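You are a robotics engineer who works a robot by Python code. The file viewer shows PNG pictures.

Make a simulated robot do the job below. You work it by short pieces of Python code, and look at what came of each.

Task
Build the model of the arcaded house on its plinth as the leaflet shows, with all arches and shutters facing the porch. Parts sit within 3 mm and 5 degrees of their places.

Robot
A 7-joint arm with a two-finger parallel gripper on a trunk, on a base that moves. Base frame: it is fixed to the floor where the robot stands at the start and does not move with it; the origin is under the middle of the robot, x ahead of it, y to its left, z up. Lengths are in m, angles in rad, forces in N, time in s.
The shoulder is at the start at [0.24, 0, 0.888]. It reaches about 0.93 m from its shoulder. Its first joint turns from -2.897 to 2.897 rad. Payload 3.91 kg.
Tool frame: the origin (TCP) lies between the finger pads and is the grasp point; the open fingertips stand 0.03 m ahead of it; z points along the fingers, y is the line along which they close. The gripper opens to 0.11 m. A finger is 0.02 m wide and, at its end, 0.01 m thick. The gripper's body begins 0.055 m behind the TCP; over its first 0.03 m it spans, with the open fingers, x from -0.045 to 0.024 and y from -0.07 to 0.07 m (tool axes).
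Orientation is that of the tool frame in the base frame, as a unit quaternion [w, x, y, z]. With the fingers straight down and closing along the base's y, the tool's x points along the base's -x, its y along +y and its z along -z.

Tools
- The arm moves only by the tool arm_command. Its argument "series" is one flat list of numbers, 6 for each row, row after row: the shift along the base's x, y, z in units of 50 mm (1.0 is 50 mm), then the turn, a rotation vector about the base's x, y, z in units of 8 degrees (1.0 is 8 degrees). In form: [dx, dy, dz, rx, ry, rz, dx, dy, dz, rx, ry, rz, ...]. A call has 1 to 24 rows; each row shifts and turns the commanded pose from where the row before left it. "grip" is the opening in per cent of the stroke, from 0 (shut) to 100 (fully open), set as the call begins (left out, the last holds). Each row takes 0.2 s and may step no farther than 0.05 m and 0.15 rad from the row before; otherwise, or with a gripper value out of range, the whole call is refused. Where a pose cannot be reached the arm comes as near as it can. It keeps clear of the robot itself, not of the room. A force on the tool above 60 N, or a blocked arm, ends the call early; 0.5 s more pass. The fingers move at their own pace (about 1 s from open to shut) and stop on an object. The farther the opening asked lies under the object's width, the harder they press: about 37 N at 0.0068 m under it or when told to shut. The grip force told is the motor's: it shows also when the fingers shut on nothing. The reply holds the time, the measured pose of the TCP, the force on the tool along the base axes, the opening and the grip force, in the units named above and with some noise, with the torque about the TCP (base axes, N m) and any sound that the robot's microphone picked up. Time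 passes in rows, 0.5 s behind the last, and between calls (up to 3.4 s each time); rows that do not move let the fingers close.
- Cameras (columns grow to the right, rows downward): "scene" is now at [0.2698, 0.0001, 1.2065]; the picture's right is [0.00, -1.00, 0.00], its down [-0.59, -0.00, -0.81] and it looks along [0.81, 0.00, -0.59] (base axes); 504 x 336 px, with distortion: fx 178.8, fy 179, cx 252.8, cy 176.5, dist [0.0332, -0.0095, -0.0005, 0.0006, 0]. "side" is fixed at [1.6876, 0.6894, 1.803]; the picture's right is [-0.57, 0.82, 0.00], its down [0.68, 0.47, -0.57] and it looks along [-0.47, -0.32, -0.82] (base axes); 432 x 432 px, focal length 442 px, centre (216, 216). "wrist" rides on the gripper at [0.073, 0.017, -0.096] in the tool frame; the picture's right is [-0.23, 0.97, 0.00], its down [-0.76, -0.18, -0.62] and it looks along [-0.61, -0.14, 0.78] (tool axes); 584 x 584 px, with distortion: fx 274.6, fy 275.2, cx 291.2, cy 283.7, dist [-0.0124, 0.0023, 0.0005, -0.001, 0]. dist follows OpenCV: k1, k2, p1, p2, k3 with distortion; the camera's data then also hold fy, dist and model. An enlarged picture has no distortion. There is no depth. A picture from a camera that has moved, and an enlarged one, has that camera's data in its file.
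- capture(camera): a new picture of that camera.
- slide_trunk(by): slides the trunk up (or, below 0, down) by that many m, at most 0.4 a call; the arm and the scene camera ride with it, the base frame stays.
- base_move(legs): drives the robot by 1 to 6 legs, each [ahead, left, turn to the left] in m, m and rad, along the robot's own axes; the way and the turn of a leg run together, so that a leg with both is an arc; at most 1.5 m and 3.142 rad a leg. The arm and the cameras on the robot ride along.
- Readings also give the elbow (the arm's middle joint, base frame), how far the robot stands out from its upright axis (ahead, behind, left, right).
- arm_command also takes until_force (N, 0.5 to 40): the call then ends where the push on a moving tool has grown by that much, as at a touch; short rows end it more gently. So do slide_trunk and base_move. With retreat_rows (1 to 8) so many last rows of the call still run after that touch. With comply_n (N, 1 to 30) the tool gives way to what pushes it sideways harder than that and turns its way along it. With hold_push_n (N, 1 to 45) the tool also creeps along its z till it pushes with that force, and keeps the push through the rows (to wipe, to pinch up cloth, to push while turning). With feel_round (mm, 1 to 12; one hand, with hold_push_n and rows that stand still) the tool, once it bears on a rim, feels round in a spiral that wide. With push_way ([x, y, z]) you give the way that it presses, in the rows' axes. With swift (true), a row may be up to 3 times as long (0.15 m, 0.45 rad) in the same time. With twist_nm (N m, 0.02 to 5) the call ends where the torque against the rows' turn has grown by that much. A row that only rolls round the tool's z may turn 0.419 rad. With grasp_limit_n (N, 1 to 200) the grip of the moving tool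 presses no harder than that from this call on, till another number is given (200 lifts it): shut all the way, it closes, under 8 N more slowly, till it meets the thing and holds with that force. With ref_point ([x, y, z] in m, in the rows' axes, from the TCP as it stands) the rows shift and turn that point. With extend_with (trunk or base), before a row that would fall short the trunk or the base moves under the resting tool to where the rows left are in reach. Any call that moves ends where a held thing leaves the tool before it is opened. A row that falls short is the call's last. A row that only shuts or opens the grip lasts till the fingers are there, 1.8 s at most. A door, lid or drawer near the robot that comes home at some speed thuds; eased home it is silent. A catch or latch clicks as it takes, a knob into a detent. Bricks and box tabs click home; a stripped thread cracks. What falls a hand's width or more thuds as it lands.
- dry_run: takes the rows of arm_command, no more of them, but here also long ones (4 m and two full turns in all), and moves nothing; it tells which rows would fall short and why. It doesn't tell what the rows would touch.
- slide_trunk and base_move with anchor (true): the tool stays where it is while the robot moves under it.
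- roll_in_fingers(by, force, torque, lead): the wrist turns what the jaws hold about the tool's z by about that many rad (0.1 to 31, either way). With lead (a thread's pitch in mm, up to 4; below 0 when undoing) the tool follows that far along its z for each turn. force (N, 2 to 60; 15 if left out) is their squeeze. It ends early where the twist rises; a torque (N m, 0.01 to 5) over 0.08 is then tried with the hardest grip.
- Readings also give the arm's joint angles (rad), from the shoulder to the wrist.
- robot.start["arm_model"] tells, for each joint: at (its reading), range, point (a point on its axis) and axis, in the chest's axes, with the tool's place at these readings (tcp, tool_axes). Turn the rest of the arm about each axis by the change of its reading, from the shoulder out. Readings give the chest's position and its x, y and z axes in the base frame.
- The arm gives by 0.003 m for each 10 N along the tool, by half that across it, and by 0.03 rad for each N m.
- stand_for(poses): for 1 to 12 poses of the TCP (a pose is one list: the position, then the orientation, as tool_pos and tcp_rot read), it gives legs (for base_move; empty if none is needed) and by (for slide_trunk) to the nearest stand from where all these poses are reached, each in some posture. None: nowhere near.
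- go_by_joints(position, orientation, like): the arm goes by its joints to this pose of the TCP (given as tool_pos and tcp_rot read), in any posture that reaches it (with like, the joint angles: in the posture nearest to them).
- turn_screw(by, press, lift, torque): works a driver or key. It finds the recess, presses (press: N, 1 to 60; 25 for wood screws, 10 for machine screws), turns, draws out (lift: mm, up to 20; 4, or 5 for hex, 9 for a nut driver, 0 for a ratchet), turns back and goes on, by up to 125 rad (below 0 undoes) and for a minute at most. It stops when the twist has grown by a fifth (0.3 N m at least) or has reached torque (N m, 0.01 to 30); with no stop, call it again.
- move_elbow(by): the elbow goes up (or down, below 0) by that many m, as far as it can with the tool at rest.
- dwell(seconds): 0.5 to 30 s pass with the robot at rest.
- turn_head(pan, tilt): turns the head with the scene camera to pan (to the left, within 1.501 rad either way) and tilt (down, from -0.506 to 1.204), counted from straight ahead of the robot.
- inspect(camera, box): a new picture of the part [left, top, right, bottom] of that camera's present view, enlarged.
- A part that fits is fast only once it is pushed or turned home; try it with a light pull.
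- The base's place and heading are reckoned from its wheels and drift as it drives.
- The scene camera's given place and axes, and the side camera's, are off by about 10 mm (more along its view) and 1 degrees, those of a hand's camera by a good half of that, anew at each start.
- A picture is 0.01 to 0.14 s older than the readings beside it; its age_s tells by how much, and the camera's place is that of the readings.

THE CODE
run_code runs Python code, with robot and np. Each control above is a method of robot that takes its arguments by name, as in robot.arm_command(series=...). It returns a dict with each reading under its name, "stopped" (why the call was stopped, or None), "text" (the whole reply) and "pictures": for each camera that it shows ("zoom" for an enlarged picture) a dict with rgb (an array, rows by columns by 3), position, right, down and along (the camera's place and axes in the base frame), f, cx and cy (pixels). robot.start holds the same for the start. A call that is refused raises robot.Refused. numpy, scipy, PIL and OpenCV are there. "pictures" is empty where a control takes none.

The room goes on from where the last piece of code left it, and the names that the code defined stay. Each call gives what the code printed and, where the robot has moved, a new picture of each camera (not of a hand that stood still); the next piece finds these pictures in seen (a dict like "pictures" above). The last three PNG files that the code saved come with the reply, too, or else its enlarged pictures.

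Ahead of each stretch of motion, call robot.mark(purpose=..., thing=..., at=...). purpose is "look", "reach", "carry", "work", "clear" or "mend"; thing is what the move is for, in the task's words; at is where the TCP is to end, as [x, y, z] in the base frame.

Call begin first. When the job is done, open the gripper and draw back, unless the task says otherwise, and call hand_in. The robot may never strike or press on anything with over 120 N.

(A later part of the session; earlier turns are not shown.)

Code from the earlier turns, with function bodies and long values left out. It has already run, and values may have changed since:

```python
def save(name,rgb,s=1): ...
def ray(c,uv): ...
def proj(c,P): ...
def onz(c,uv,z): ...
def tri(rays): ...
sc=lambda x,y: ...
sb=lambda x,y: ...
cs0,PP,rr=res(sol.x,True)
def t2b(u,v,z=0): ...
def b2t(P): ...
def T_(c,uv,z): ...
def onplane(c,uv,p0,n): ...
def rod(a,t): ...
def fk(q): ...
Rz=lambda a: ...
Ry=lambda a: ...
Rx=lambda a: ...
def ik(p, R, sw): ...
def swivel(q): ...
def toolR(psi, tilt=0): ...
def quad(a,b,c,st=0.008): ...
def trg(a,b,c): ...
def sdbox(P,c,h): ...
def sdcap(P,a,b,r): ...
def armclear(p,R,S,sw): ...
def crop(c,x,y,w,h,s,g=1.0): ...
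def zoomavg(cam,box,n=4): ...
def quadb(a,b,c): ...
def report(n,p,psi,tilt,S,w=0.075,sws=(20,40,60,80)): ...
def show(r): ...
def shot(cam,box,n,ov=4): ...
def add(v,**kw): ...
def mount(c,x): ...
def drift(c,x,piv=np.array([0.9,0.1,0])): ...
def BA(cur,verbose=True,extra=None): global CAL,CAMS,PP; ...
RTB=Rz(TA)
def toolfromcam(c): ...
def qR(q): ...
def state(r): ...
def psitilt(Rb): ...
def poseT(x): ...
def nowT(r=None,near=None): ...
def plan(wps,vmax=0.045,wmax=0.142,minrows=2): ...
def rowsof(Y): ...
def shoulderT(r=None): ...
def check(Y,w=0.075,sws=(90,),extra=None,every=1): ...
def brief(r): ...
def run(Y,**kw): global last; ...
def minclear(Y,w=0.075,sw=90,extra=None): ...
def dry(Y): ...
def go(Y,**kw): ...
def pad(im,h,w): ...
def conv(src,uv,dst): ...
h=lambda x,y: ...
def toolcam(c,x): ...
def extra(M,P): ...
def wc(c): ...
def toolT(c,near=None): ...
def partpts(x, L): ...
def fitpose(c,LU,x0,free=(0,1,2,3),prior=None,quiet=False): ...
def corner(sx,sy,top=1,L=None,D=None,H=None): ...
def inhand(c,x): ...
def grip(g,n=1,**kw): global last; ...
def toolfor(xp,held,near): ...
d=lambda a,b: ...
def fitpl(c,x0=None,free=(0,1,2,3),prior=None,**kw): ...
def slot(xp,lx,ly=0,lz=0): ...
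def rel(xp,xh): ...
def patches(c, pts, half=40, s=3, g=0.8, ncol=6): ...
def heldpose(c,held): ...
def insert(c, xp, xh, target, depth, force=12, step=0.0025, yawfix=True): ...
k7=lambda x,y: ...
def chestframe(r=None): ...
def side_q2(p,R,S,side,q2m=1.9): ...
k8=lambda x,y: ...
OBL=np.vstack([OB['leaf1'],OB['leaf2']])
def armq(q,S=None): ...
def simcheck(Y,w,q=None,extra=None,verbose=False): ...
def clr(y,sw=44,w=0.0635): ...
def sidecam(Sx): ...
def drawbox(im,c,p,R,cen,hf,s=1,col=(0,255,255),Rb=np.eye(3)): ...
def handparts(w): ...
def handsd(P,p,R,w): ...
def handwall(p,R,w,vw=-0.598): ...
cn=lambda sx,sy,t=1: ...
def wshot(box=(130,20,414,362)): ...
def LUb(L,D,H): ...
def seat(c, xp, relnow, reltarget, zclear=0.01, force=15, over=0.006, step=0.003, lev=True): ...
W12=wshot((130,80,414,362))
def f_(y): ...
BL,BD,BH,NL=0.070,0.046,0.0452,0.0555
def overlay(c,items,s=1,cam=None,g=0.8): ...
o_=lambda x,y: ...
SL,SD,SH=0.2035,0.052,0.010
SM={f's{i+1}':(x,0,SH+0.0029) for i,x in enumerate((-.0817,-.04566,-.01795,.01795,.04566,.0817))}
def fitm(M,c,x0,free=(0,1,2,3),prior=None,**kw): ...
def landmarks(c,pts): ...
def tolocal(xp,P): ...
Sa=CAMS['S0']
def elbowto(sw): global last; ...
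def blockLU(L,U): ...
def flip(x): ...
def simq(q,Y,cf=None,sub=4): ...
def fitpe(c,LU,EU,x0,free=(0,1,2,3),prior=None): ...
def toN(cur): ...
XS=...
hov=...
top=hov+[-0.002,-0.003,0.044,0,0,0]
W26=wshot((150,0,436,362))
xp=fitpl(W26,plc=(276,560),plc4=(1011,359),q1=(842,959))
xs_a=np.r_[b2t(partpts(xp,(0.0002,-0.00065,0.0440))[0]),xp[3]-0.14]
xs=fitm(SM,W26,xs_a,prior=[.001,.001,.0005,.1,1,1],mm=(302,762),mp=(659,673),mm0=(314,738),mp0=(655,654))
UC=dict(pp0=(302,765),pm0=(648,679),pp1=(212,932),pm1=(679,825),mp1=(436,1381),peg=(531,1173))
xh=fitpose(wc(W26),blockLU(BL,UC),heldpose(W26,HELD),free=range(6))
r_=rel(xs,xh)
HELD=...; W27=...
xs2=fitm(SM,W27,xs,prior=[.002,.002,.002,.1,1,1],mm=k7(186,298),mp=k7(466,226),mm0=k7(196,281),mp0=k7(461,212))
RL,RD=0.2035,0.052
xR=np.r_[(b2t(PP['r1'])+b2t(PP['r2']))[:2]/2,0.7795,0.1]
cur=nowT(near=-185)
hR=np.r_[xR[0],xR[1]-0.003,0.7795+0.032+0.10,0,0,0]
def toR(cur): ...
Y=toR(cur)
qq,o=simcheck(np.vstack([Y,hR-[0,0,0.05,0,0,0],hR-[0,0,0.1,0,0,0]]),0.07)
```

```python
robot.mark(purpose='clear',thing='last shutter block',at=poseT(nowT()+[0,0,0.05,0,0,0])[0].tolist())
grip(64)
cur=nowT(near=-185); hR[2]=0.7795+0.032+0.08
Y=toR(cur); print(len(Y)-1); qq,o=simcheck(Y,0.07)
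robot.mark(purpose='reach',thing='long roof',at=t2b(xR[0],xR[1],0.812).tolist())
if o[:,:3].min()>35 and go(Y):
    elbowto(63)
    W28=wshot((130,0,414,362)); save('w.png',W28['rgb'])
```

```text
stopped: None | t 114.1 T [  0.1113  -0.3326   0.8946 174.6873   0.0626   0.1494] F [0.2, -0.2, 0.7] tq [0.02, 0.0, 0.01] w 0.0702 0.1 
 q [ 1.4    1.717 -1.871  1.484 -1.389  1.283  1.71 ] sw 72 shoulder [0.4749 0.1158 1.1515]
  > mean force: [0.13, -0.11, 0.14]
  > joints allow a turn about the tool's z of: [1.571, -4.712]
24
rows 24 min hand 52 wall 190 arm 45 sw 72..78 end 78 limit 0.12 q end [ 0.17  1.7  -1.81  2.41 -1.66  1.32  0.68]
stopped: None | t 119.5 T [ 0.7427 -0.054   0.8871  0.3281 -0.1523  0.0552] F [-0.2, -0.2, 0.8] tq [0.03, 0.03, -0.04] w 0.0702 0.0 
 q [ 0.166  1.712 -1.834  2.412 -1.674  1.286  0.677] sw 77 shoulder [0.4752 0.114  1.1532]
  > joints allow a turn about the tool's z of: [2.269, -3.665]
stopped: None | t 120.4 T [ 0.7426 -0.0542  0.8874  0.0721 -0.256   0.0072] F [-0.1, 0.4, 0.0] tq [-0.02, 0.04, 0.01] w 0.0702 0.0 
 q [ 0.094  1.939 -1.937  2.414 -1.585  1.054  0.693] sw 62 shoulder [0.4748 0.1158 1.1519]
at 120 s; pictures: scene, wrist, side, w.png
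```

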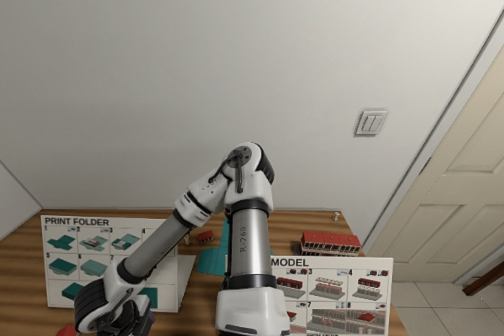

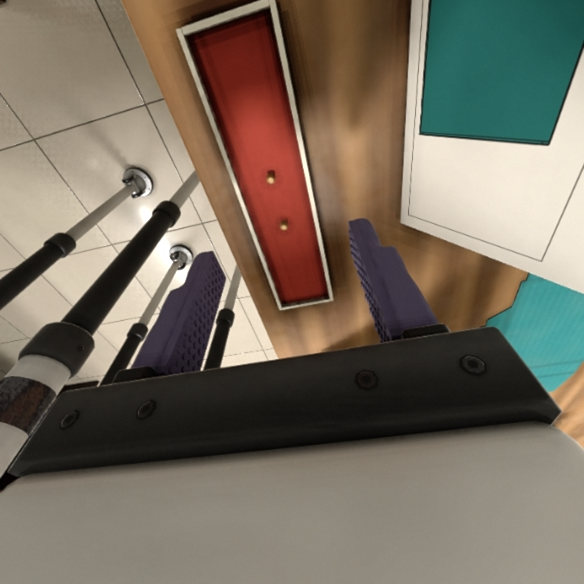

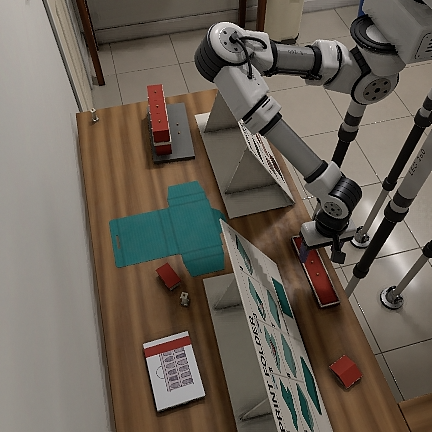

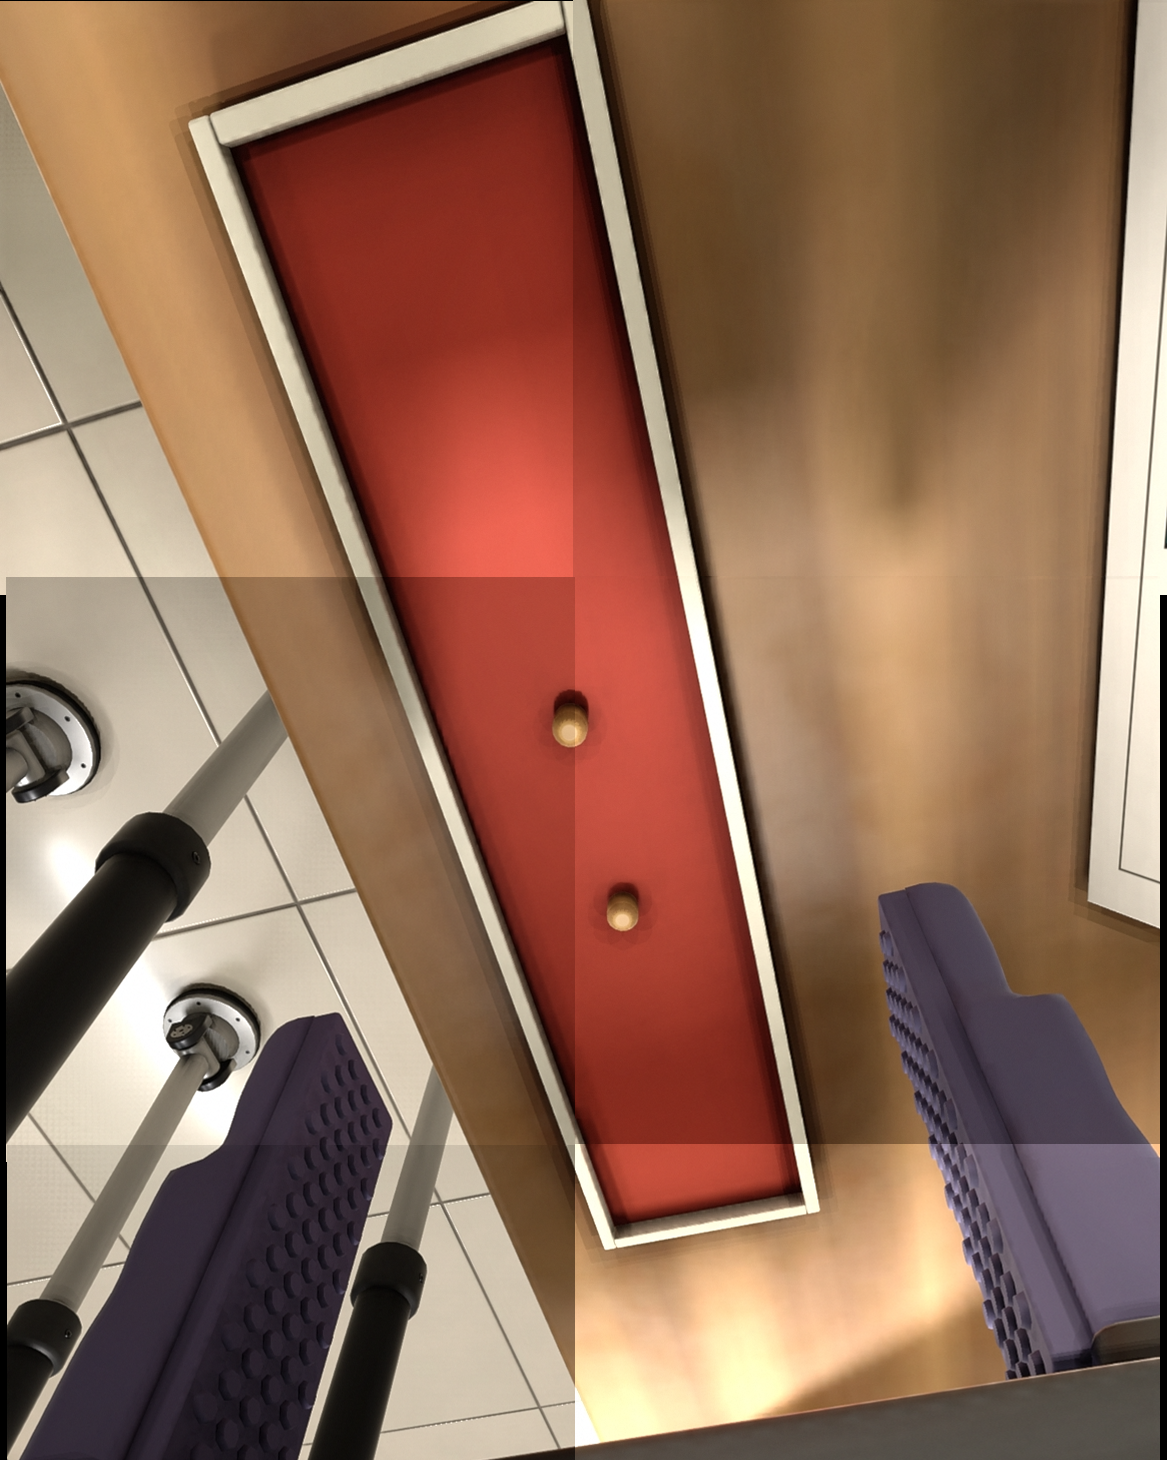

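```python
def RMf(hr): return dict(r1=(-.01795,0,.0129),r2=(.01795,0,.0129),pp=(RL/2,RD/2,hr),mp=(-RL/2,RD/2,hr),mm=(-RL/2,-RD/2,hr),pm=(RL/2,-RD/2,hr))
kw=dict(r2=(570,725),r1=(622,913),pp=(188,121),mp=(607,1249),mm=(819,1212))
for hr in (0.014,0.015,0.016,0.017): fitm(RMf(hr),W28,xR,**kw)
Sa=CAMS['S0']
for top,bot in [(sc(595,561),sc(595,574)),(sc(713,529),sc(706,545))]:
    P=onz(Sa,bot,0.7795); o_,d_=ray(Sa,top); t_=((P-o_)[:2]@d_[:2])/(d_[:2]@d_[:2]); print('rim h',(o_+t_*d_)[2]-0.7795)
RM=RMf(0.015); xR=fitm(RM,W28,xR,**kw)
cur=toolT(W28); g=np.r_[xR[:2],xR[2]+0.0325,xR[3],0,0]
Y=plan([cur,g+[0,0,0.03,0,0,0],g],vmax=0.016); qq,o=simcheck(Y,0.07)
```

```text
fit [ 0.7433 -0.0494  0.7816  0.24    0.      0.    ] res [ 0.5  1.3  0.8  0.2 -0.4 -0.2 -2.4 -0.1  1.4 -1.6]
fit [ 0.7432 -0.0494  0.7808  0.2115  0.      0.    ] res [ 0.8  0.3  0.9 -1.3 -0.4  0.4 -2.6  0.9  1.3 -0.6]
fit [ 0.7431 -0.0494  0.7801  0.1831  0.      0.    ] res [ 1.1 -0.6  0.9 -2.7 -0.5  1.  -2.9  1.8  1.1  0.5]
fit [ 0.7431 -0.0493  0.7793  0.1549  0.      0.    ] res [ 1.4 -1.5  0.9 -4.1 -0.5  1.6 -3.1  2.7  1.   1.4]
rim h 0.010607027359872068
rim h 0.01523280152708184
fit [ 0.7432 -0.0494  0.7808  0.2115  0.      0.    ] res [ 0.8  0.3  0.9 -1.3 -0.4  0.4 -2.6  0.9  1.3 -0.6]
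rows 6 min hand 45 wall 485 arm 52 sw 62..66 end 66 limit 0.15 q end [ 0.02  1.77 -2.11  2.35 -1.82  1.05  0.78]
at 120 s; pictures: none, as the robot has not moved
```

```python
go(Y); grip(0)
HELD=(np.array([0.0,0,0.033]),np.diag([1.,-1,-1]))
def heldclear(Y,held,hf,O=None):
    O=OBL if O is None else O; out=[]
    Z=np.vstack([a+(b-a)*k/3 for a,b in zip(Y[:-1],Y[1:]) for k in range(3)]+[Y[-1]])
    for y in Z:
        p,R=poseT(y); p=b2t(p);R=RTB.T@R; L=(O-(p+R@held[0]))@(R@held[1])
        out.append(sdbox(L,np.array([0,0,hf[2]]),np.array(hf)).min())
    return round(min(out)*1e3)
hov=toolfor(slot(XS,0,-0.04,SH+BH+0.0125),HELD,0); cur=nowT()
Y=plan([cur,cur+[0,-0.004,0.05,0,0,0],(0.728,-0.115,0.985,0,0),(0.665,-0.205,1.07,-1,0),(0.54,-0.27,1.075,-2,0),(0.35,-0.36,1.01,-4,0),(0.2,-0.379,0.953,-5,0),hov],vmax=0.047)
qq,o=simcheck(Y,0.052); print(heldclear(Y,HELD,(RL/2,RD/2,0.009)),dry(Y),qq[:,5].max(),qq[:,3].max())
```

```text
stopped: None | t 122.2 T [ 0.7455 -0.0482  0.8128  0.2245 -0.36   -0.0416] F [0.7, -0.1, 0.9] tq [-0.02, 0.01, 0.01] w 0.0702 0.0 
 q [-0.005  1.785 -2.143  2.342 -1.831  1.012  0.796] sw 64 shoulder [0.4759 0.1147 1.1585]
  > joints allow a turn about the tool's z of: [2.618, -3.84]
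stopped: None | t 123.5 T [ 0.7455 -0.05    0.8127  0.2241 -0.3047  0.1107] F [-0.7, 0.0, 0.6] tq [-0.1, 0.08, 0.02] w 0.0515 37.0 
 q [-0.005  1.784 -2.143  2.342 -1.833  1.011  0.796] sw 64 shoulder [0.4743 0.1145 1.1576]
  > mean force: [0.12, -0.04, 0.21]
  > joints allow a turn about the tool's z of: [2.618, -3.84]
rows 20 min hand 46 wall 158 arm 56 sw 63..89 end 89 limit 0.17 q end [ 1.31  1.57 -1.6   1.49 -1.56  1.54 -1.29]
13 every row is in reach 1.6416312584789376 2.399968373321387
at 124 s; pictures: scene, wrist, side
```

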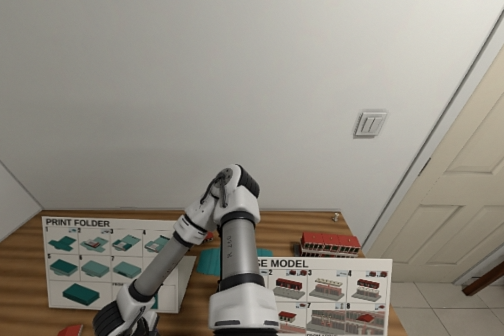

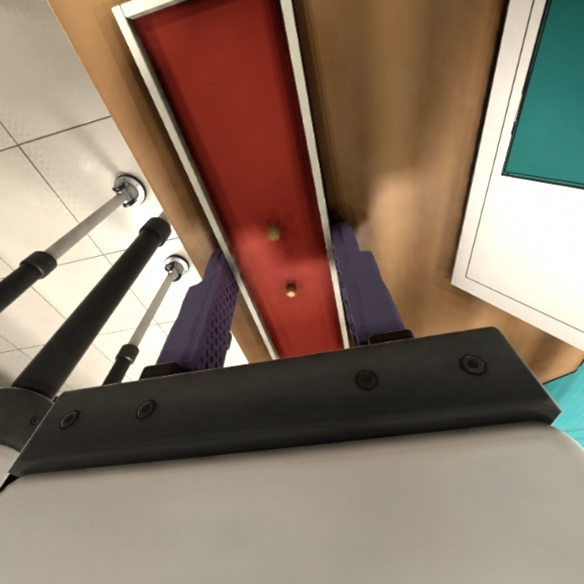

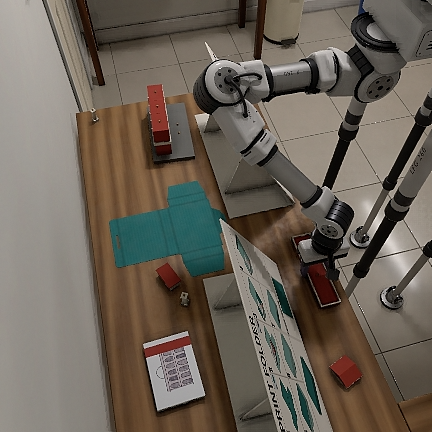

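```python
Y=plan([cur,cur+[0,-0.004,0.05,0,0,0],(0.732,-0.105,0.99,0,0),(0.675,-0.19,1.095,-1,0),(0.55,-0.265,1.10,-2,0),(0.35,-0.36,1.02,-4,0),(0.2,-0.379,0.955,-5,0),hov],vmax=0.048)
qq,o=simcheck(np.vstack([Y,hov+[0.003,0.04,-0.012,0,0,0]]),0.052); hc=heldclear(Y,HELD,(RL/2,RD/2,0.009)); print(hc,dry(Y),o[-1])
robot.mark(purpose='carry',thing='long roof',at=poseT(toolfor(slot(XS,0,0,SH+BH),HELD,0))[0].tolist())
if hc>=25 and o[:,:3].min()>25 and go(Y):
    W29=wshot((10,0,436,362)); save('w.png',W29['rgb'])
```

```text
rows 21 min hand 53 wall 158 arm 40 sw 63..92 end 92 limit 0.16 q end [ 1.42  1.52 -1.58  1.64 -1.62  1.56 -1.25]
22 every row is in reach [ 99.4666 199.7984  39.6817  91.8069   0.4427]
at 124 s; pictures: scene, wrist, side
```

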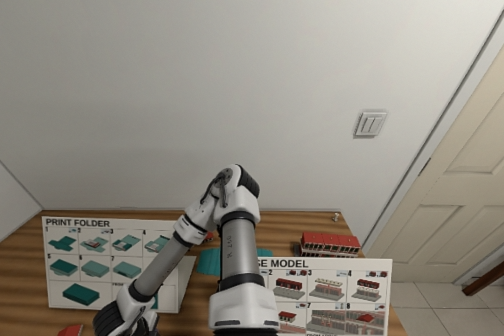

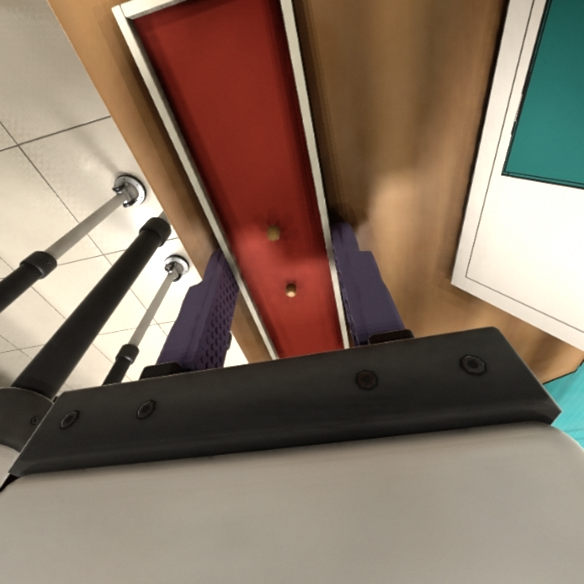

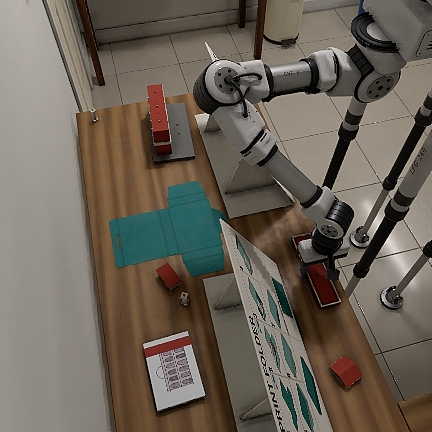

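```python
Y=plan([cur,cur+[0,-0.004,0.05,0,0,0],(0.735,-0.10,1.0,0,0),(0.68,-0.185,1.11,-1,0),(0.55,-0.265,1.112,-2,0),(0.35,-0.36,1.025,-4,0),(0.2,-0.379,0.955,-5,0),hov],vmax=0.048)
qq,o=simcheck(np.vstack([Y,hov+[0.003,0.04,-0.012,0,0,0]]),0.052); hc=heldclear(Y,HELD,(RL/2,RD/2,0.009)); print(hc,dry(Y),o[-1])
if hc>=28 and o[:,:3].min()>25 and go(Y):
    W29=wshot((10,0,436,362)); save('w.png',W29['rgb'])
```

```text
rows 22 min hand 53 wall 158 arm 40 sw 63..92 end 92 limit 0.16 q end [ 1.42  1.52 -1.58  1.64 -1.62  1.56 -1.25]
33 every row is in reach [ 99.4666 199.7984  40.1625  91.5752   0.4457]
stopped: None | t 128.2 T [ 0.1708 -0.3763  0.9401 -5.4182  0.2316  0.342 ] F [-1.2, 0.5, -0.4] tq [-0.02, -0.02, 0.03] w 0.0515 37.3 
 q [ 1.304  1.56  -1.59   1.485 -1.581  1.557 -1.288] sw 90 shoulder [0.4743 0.1144 1.1578]
  > joints allow a turn about the tool's z of: [4.363, -1.571]
at 128 s; pictures: scene, wrist, side, w.png
```

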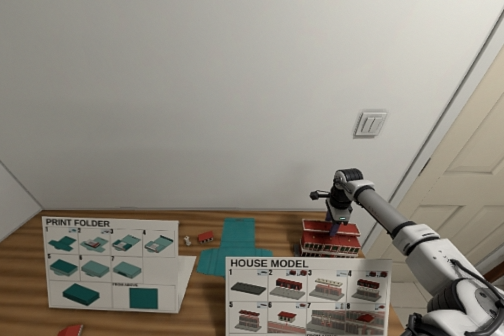

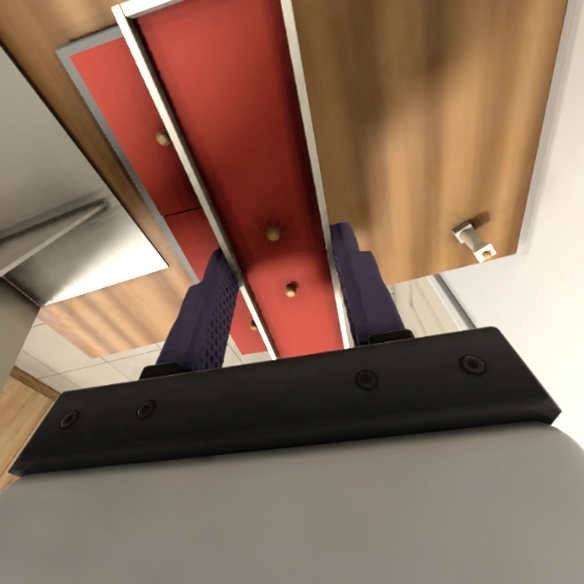

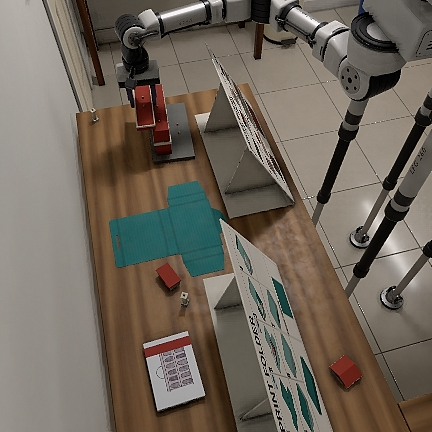

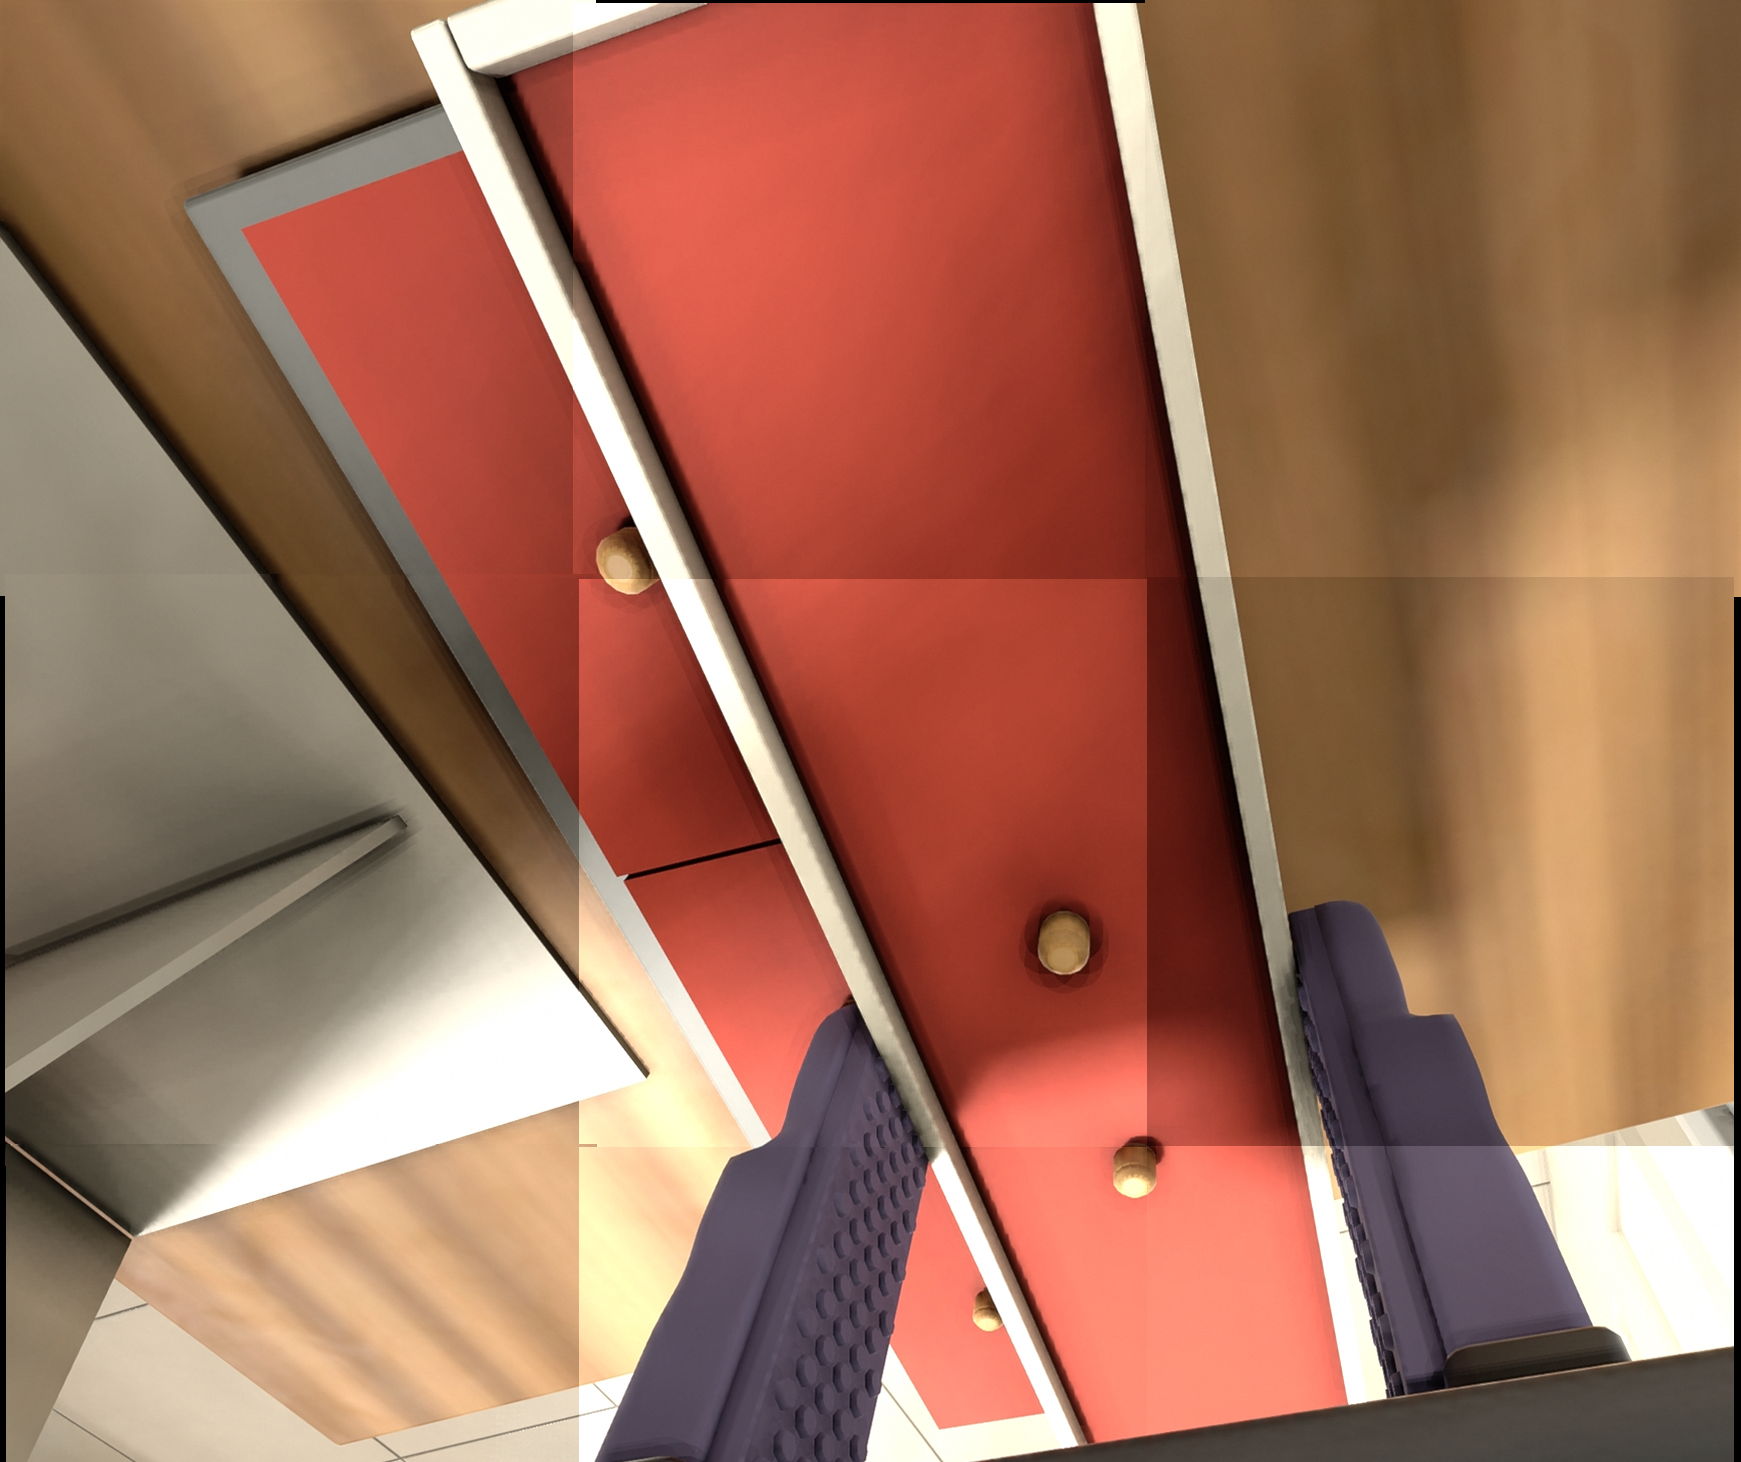

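```python
kw=dict(D=(631,560),A=(989,1310),Dpp=(241,229),Dmp=(617,877),Epp=(625,881),Amp=(939,1429))
xu=fitpl(W29,x0=slot(XS,0,0,SH),**kw)
hr=0.0145; RM=RMf(hr)
xh=fitpe(wc(W29),[(RM['r2'],(1064,942)),(RM['r1'],(1135,1170)),(RM['pp'],(411,33))],[((RM['pp'],RM['mp']),[(860,1010),(1074,1444)]),((RM['pm'],RM['mm']),[(1137,4),(1288,912),(1364,1402)])],heldpose(W29,HELD),free=range(6),prior=[1,1,1,10,1,0.2])
print(rel(xu,xh),inhand(W29,xh)[0])
Wr=shot('wrist',[420,190,566,336],(146,146)); save('wr.png',Wr['rgb'])
```

```text
fit [ 0.1733 -0.3371  0.8515 -5.0563  0.      0.    ] res [-0.5  0.3  0.8 -0.1  1.  -0.6  1.4 -0.8 -3.   1.5  0.3 -0.3]
fit [ 0.169  -0.3752  0.908  -5.3385 -0.5528  0.0937] res [ 1.4  0.9  0.3 -3.6 -1.8  1.3 -3.7  6.9 -0.9  1.3 -2.9]
[ -0.9562 -38.3351  56.4825  -0.2822  -0.5528   0.0937] [-0.0006  0.0002  0.0329]
at 128 s; pictures: wr.png
```

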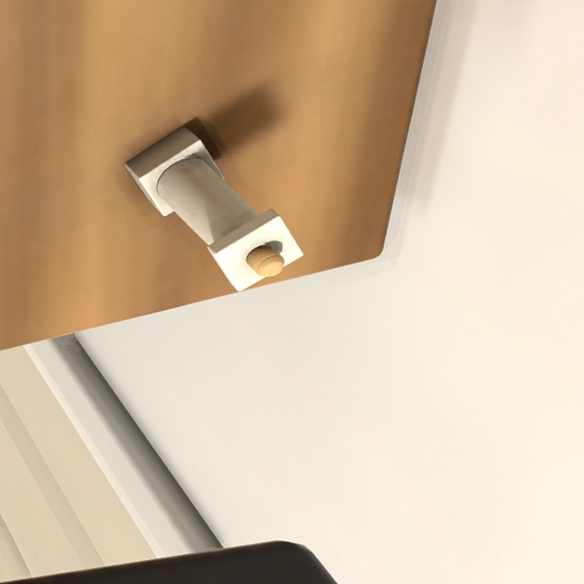

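```python
from scipy.ndimage import map_coordinates, gaussian_filter
def trace(c,cam,x,a,b,n=14,R=9,t0=0.03,t1=0.97):
    im=c['rgb'].astype(float); out=[]
    A,B=proj(cam,partpts(x,[a,b])); t=(B-A)/np.linalg.norm(B-A); nr=np.array([-t[1],t[0]]); ss=np.arange(-R-2,R+2.01,0.25)
    for f in np.linspace(t0,t1,n):
        u=proj(cam,partpts(x,np.array(a)*(1-f)+np.array(b)*f))[0]
        if not(12<u[0]<im.shape[1]-12 and 12<u[1]<im.shape[0]-12): continue
        P=u+ss[:,None,None]*nr+np.arange(-4,5)[None,:,None]*t
        pr=np.stack([map_coordinates(im[...,k],[P[...,1],P[...,0]],order=1).mean(1) for k in range(3)],1)
        g=np.linalg.norm(np.gradient(gaussian_filter(pr,(3,0)),axis=0),axis=1); g[:8]=0;g[-8:]=0
        i=g.argmax()
        if g[i]>0.8: out.append((u+ss[i]*nr,ss[i]))
    return out
cam=wc(W29)
e1=trace(W29,cam,xh,RM['pp'],(0.02,RD/2,hr),8)+trace(W29,cam,xh,(-0.03,RD/2,hr),(-0.07,RD/2,hr),3)
e2=trace(W29,cam,xh,(0.09,-RD/2,hr),(0.025,-RD/2,hr),8)
print([round(s,1) for u,s in e1],[round(s,1) for u,s in e2])
for hr_,rd in [(0.0145,0.052),(0.0145,0.0514),(0.0155,0.052),(0.0135,0.052),(0.014,0.0514)]:
    M=dict(RM); pp=(RL/2,rd/2,hr_)
    x_=fitpe(cam,[(RM['r2'],(1064,942)),(RM['r1'],(1135,1170)),(pp,(411,33))],[((pp,(0,rd/2,hr_)),[u for u,s in e1]),(((.1,-rd/2,hr_),(0,-rd/2,hr_)),[u for u,s in e2])],heldpose(W29,HELD),free=range(6),prior=[1,1,1,10,1,0.2]); print(hr_,rd,rel(xu,x_))
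```

```text
[np.float64(-0.2), np.float64(0.8), np.float64(1.5), np.float64(2.2), np.float64(3.0), np.float64(3.2), np.float64(3.8), np.float64(4.0), np.float64(6.0), np.float64(6.2), np.float64(-9.0)] [np.float64(2.5), np.float64(1.8), np.float64(1.5), np.float64(1.2), np.float64(1.2), np.float64(1.0), np.float64(0.8), np.float64(0.8)]
fit [ 0.169  -0.3752  0.9086 -5.2326  0.019   0.3212] res [ 0.5  1.5  0.2 -0.9 -2.7  0.8  0.9  0.2 -0.3 -0.9 -1.5 -1.6 -2.  -2.1 -3.7 -3.8 11.5  0.1  0.4  0.3  0.3 -0.  -0.  -0.  -0.2]
0.0145 0.052 [ -0.9456 -38.2651  57.0385  -0.1763   0.019    0.3212]
fit [ 0.1689 -0.3751  0.9088 -5.4192 -0.5789  0.6493] res [ 1.4  5.3  0.2  0.9 -3.2 -1.   0.6 -0.2 -0.9 -1.5 -2.2 -2.4 -2.8 -3.  -4.8 -5.  10.3 -0.2  0.5  0.8  1.1  1.1  1.3  1.6  1.6]
0.0145 0.0514 [ -1.0918 -38.1878  57.2839  -0.3629  -0.5789   0.6493]
fit [ 0.1689 -0.3753  0.9081 -5.1782  0.277   0.0849] res [ 1.3 -0.6  0.9 -2.7 -2.3  1.8  1.1  0.4 -0.  -0.5 -1.  -1.  -1.4 -1.4 -2.8 -2.9 12.5  0.1  0.3  0.1 -0.1 -0.5 -0.5 -0.6 -0.9]
0.0155 0.052 [ -1.0353 -38.4004  56.5758  -0.1219   0.277    0.0849]
fit [ 0.1691 -0.375   0.909  -5.2882 -0.2395  0.5749] res [-0.3  3.6 -0.5  0.8 -3.  -0.2  0.8 -0.1 -0.7 -1.3 -2.  -2.2 -2.6 -2.8 -4.5 -4.7 10.6  0.1  0.6  0.6  0.6  0.4  0.5  0.6  0.4]
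0.0135 0.052 [ -0.8616 -38.1323  57.492   -0.2319  -0.2395   0.5749]
fit [ 0.1689 -0.375   0.9091 -5.4502 -0.7173  0.7689] res [ 1.   6.4 -0.1  1.8 -3.4 -1.5  0.6 -0.4 -1.1 -1.8 -2.5 -2.7 -3.1 -3.4 -5.2 -5.5  9.8 -0.2  0.6  0.9  1.2  1.3  1.6  1.9  2. ]
0.014 0.0514 [ -1.0517 -38.1212  57.5045  -0.3939  -0.7173   0.7689]
at 128 s; pictures: none, as the robot has not moved
```

```python
hr=0.0148; RM=RMf(hr); pp=RM['pp']
xh=fitpe(cam,[(RM['r2'],(1064,942)),(RM['r1'],(1135,1170)),(pp,(411,33))],[((pp,RM['mp']),[u for u,s in e1[:-1]]),((RM['pm'],RM['mm']),[u for u,s in e2])],heldpose(W29,HELD),free=range(6),prior=[1,1,1,10,1,0.2]); print(rel(xu,xh))
HELD=inhand(W29,xh); zt=xu[2]-SH-BH-0.0163+0.0007
LM=landmarks(W29,{'plc3':((185,206),zt+0.0155),'foot':((648,1077),zt+0.0035),'strut':((407,824),zt+0.0035),'Lb':((133,1238),zt+0.0035),'col':(conv(Wr,(266,261),W29),zt+0.048),'colc':(conv(Wr,(303,254),W29),zt+0.0452)})
LL={k:tolocal(xu,P) for k,P in LM.items()}
cur=toolT(W29); t1=toolfor(slot(xu,0,0,BH+0.0105),HELD,0)
Y=plan([cur,t1],vmax=0.014); go(Y)
W30=wshot((10,0,578,362))
pts={k:proj(wc(W30),P)[0] for k,P in LM.items()}; save('p.png',patches(W30,pts))
```

```text
fit [ 0.169  -0.375   0.9088 -5.3031  0.4575  0.4517] res [-0.2  1.8 -0.6  0.8 -1.4 -0.2 -0.5 -0.6 -0.5 -0.6 -0.7 -0.4 -0.4 -0.3 -0.7 -0.6 -0.1  0.4  0.4  0.4  0.2  0.3  0.4  0.2]
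[ -1.0198 -38.1428  57.2567  -0.2468   0.4575   0.4517]
stopped: None | t 129.4 T [ 0.1753 -0.3382  0.9388 -5.4183 -0.2749 -0.236 ] F [-0.2, -0.7, -0.1] tq [-0.01, 0.01, -0.03] w 0.0515 36.8 
 q [ 1.417  1.559 -1.592  1.641 -1.581  1.545 -1.244] sw 90 shoulder [0.4743 0.1145 1.1578]
  > joints allow a turn about the tool's z of: [4.189, -1.745]
at 129 s; pictures: scene, wrist, side, p.png
```

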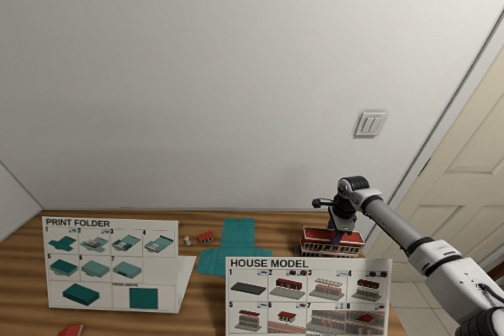

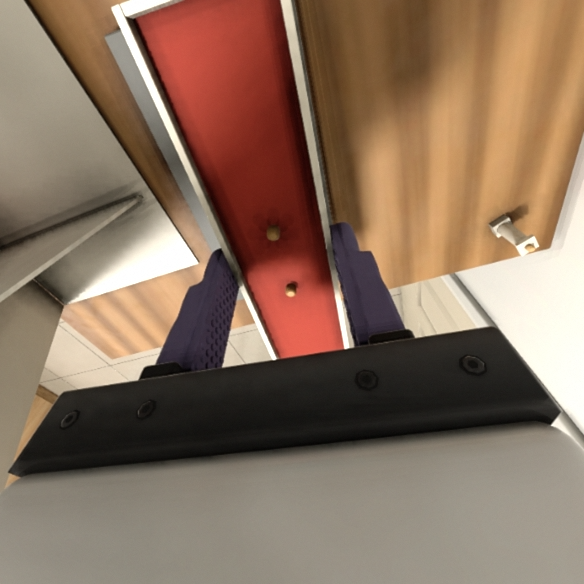

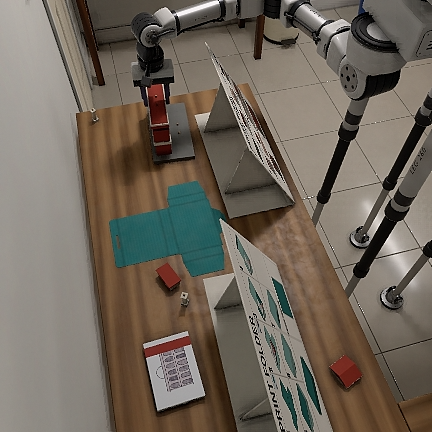

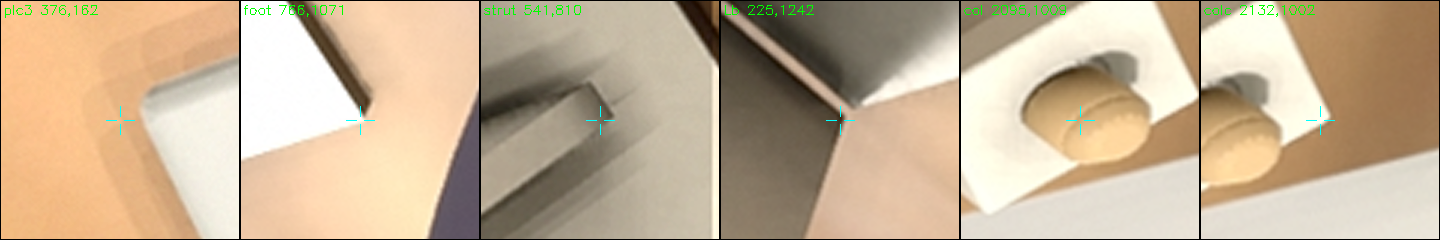

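```python
offs=dict(plc3=(18,-17),foot=(4,2),strut=(14,-3),Lb=(5,2),col=(7,-7),colc=(10,0))
LU=[(LL[k],pts[k]+np.array(o)/3) for k,o in offs.items()]
xh=heldpose(W30,HELD)
xu2=fitpose(wc(W30),LU,xu); print(rel(xu2,xh))
xu3=fitpose(wc(W30),LU,xu,free=range(6),prior=[.002,.002,.002,1,.15,.15]); print(rel(xu3,xh))
r_=(rel(xu2,xh)+rel(xu3,xh))/2
Sx=sidecam(shot('side',[125,90,197,162],(72,72))); save('sx.png',Sx['rgb'],2)
```

```text
fit [ 0.1733 -0.338   0.8515 -5.1122  0.      0.    ] res [-0.8  2.2  1.3 -2.1 -1.5 -1.  -0.1 -2.2  1.3  1.7  0.2 -0.6]
[ 0.2189 -0.2085 56.2404 -0.2672  0.054  -0.177 ]
fit [ 0.1732 -0.3384  0.8515 -5.1425 -0.0133  0.1415] res [-0.   1.6  1.7 -1.5 -1.2 -0.5 -1.5 -0.8  1.1  1.1 -0.2 -1.2]
[ 0.3226  0.3259 56.1624 -0.237   0.0674 -0.3185]
at 129 s; pictures: sx.png
```

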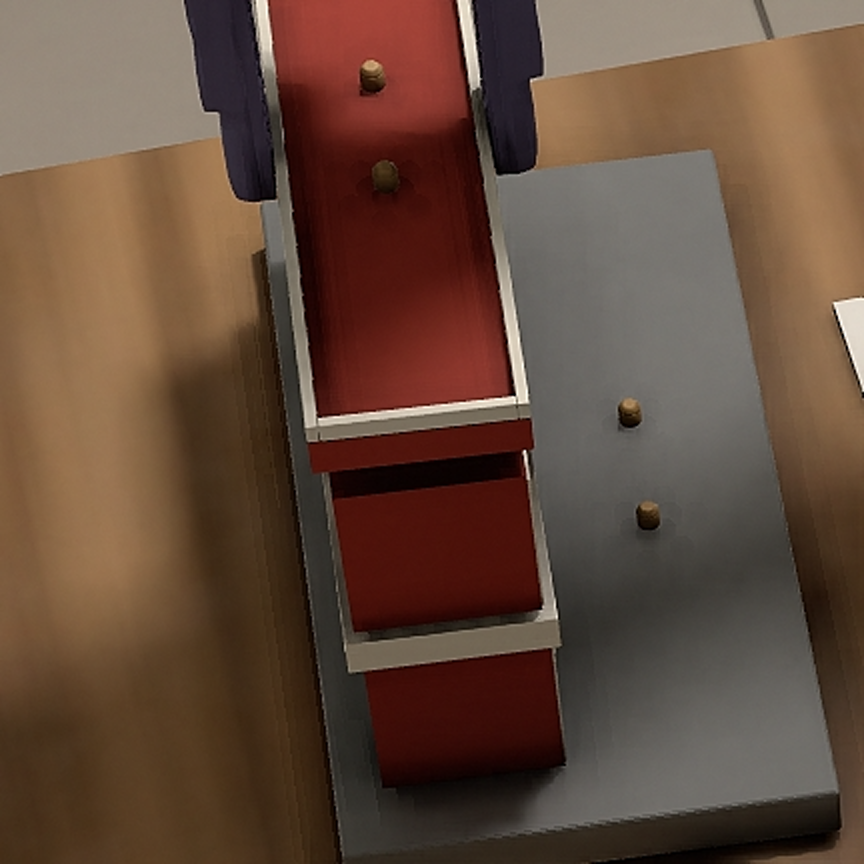

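```python
HELD=seat(W30,xu2,r_,[0,0,BH*1e3],force=12,over=0.006,step=0.0025)
Sx=sidecam(shot('side',[125,90,197,162],(72,72))); save('sx.png',Sx['rgb'],2)
Cx=shot('scene',[288,215,372,271],(84,56)); save('cx.png',Cx['rgb'],2)
```

```text
stopped: None | t 131.3 T [ 0.1749 -0.3387  0.9273 -4.8015 -0.3175 -0.1316] F [0.4, 0.2, 9.8] tq [0.19, 0.18, -0.01] w 0.0515 37.5 
 q [ 1.41   1.545 -1.609  1.63  -1.595  1.532 -1.257] sw 90 shoulder [0.4749 0.1146 1.1575]
  > joints allow a turn about the tool's z of: [4.189, -1.745]
rows 8 sank mm 11.5 expected 11.0
at 131 s; pictures: scene, wrist, side, sx.png, cx.png
```

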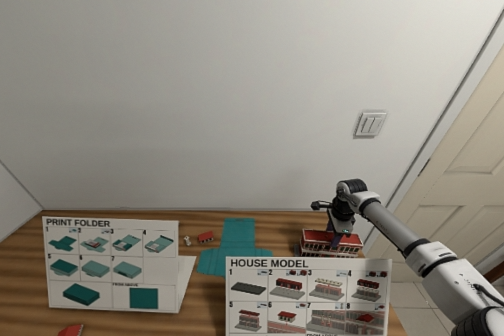

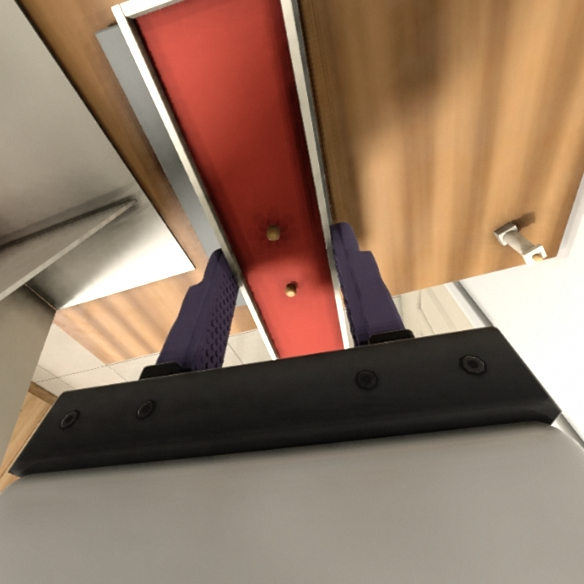

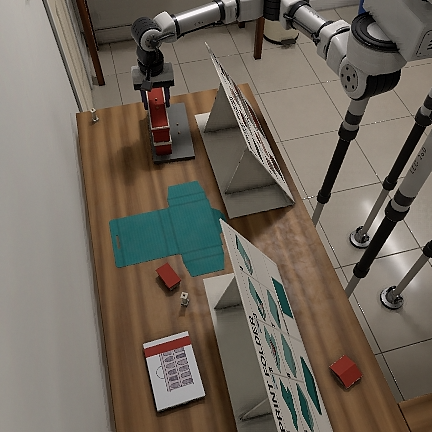

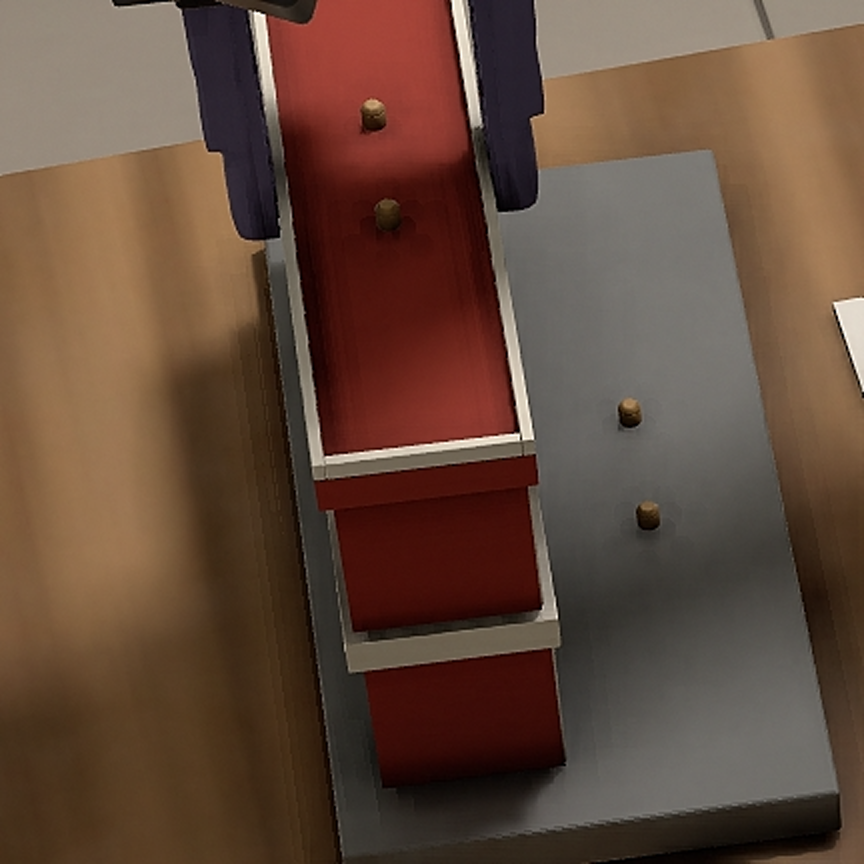

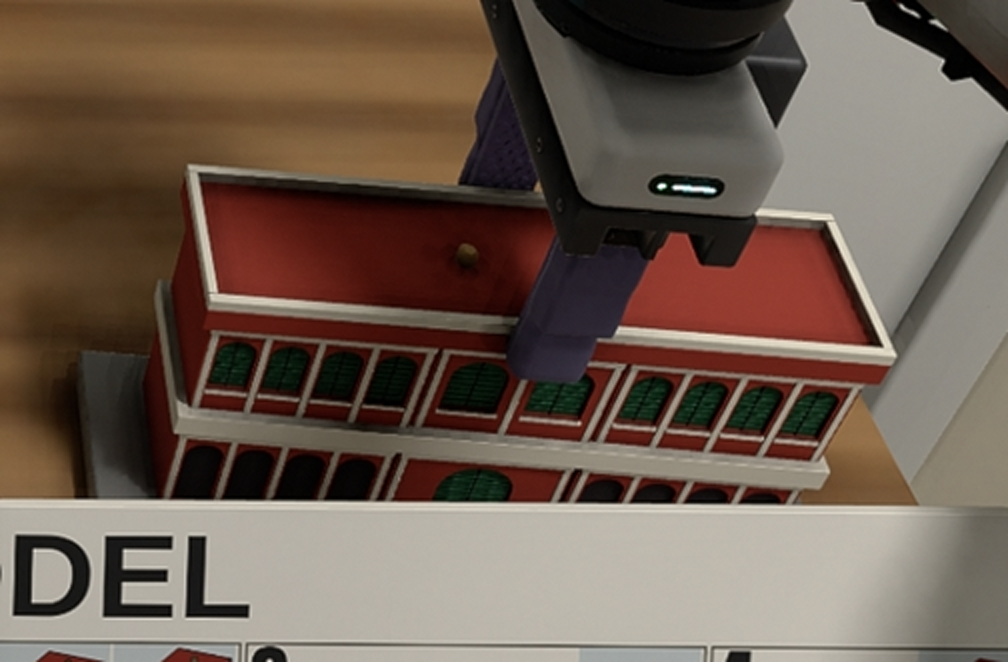

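```python
Ct=zoomavg('scene',[170,212,254,268]); 
a=crop(Ct,40,70,260,150,4,0.7); b=crop(W12,330,810,280,290,2,0.8)
save('t.png',np.hstack([a,pad(b[::-1,::-1],600,560)]))
Cta=mount(Ct,CAL['scene']); print(Ct['rgb'].shape)
Sa=CAMS['S0']
Q=[sb(303,339),sb(373,293),sb(455,401),sb(385,445)]
for z in (0.802,0.805,0.808):
    P=np.array([T_(Sa,p,z) for p in Q]); print(z,P.mean(0),np.linalg.norm(np.diff(np.vstack([P,P[0]]),axis=0),axis=1))
for nm_,(w,s_p) in {'mm':((592,1015),sb(303,339)),'mp':((497,1083),sb(373,293))}.items():
    P,e=tri([ray(wc(W12),w),ray(Sa,s_p)]); print(nm_,b2t(P),e)
for nm_,(w,s_p) in {'mm':(k8(612,175),sb(303,339)),'mp':(k8(620,198),sb(373,293)),'pp':(k8(547,221),sb(455,401)),'pm':(k8(549,192),sb(385,445))}.items():
    P,e=tri([ray(CAMS['C3'],w),ray(Sa,s_p)]); print(nm_,b2t(P),e)
```

```text
(332, 504, 3)
0.802 [ 0.6739 -0.413   0.802 ] [0.0353 0.062  0.0339 0.0606]
0.805 [ 0.6755 -0.413   0.805 ] [0.0352 0.0619 0.0338 0.0605]
0.808 [ 0.677  -0.4131  0.808 ] [0.0351 0.0617 0.0337 0.0603]
mm [ 0.6536 -0.4411  0.8049] [np.float64(0.0004945387709378121), np.float64(0.000494538770937832)]
mp [ 0.6401 -0.4085  0.805 ] [np.float64(0.0001619966488959182), np.float64(0.00016199664889594395)]
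mm [ 0.6541 -0.4402  0.8038] [np.float64(0.0008489561807392883), np.float64(0.0008489561807395099)]
mp [ 0.6416 -0.4092  0.8092] [np.float64(0.0010684648680817218), np.float64(0.0010684648680817847)]
pp [ 0.7003 -0.3856  0.8096] [np.float64(0.00035808311698198327), np.float64(0.0003580831169819137)]
pm [ 0.7087 -0.4181  0.8047] [np.float64(0.001149293450077751), np.float64(0.0011492934500778053)]
at 131 s; pictures: t.png
```

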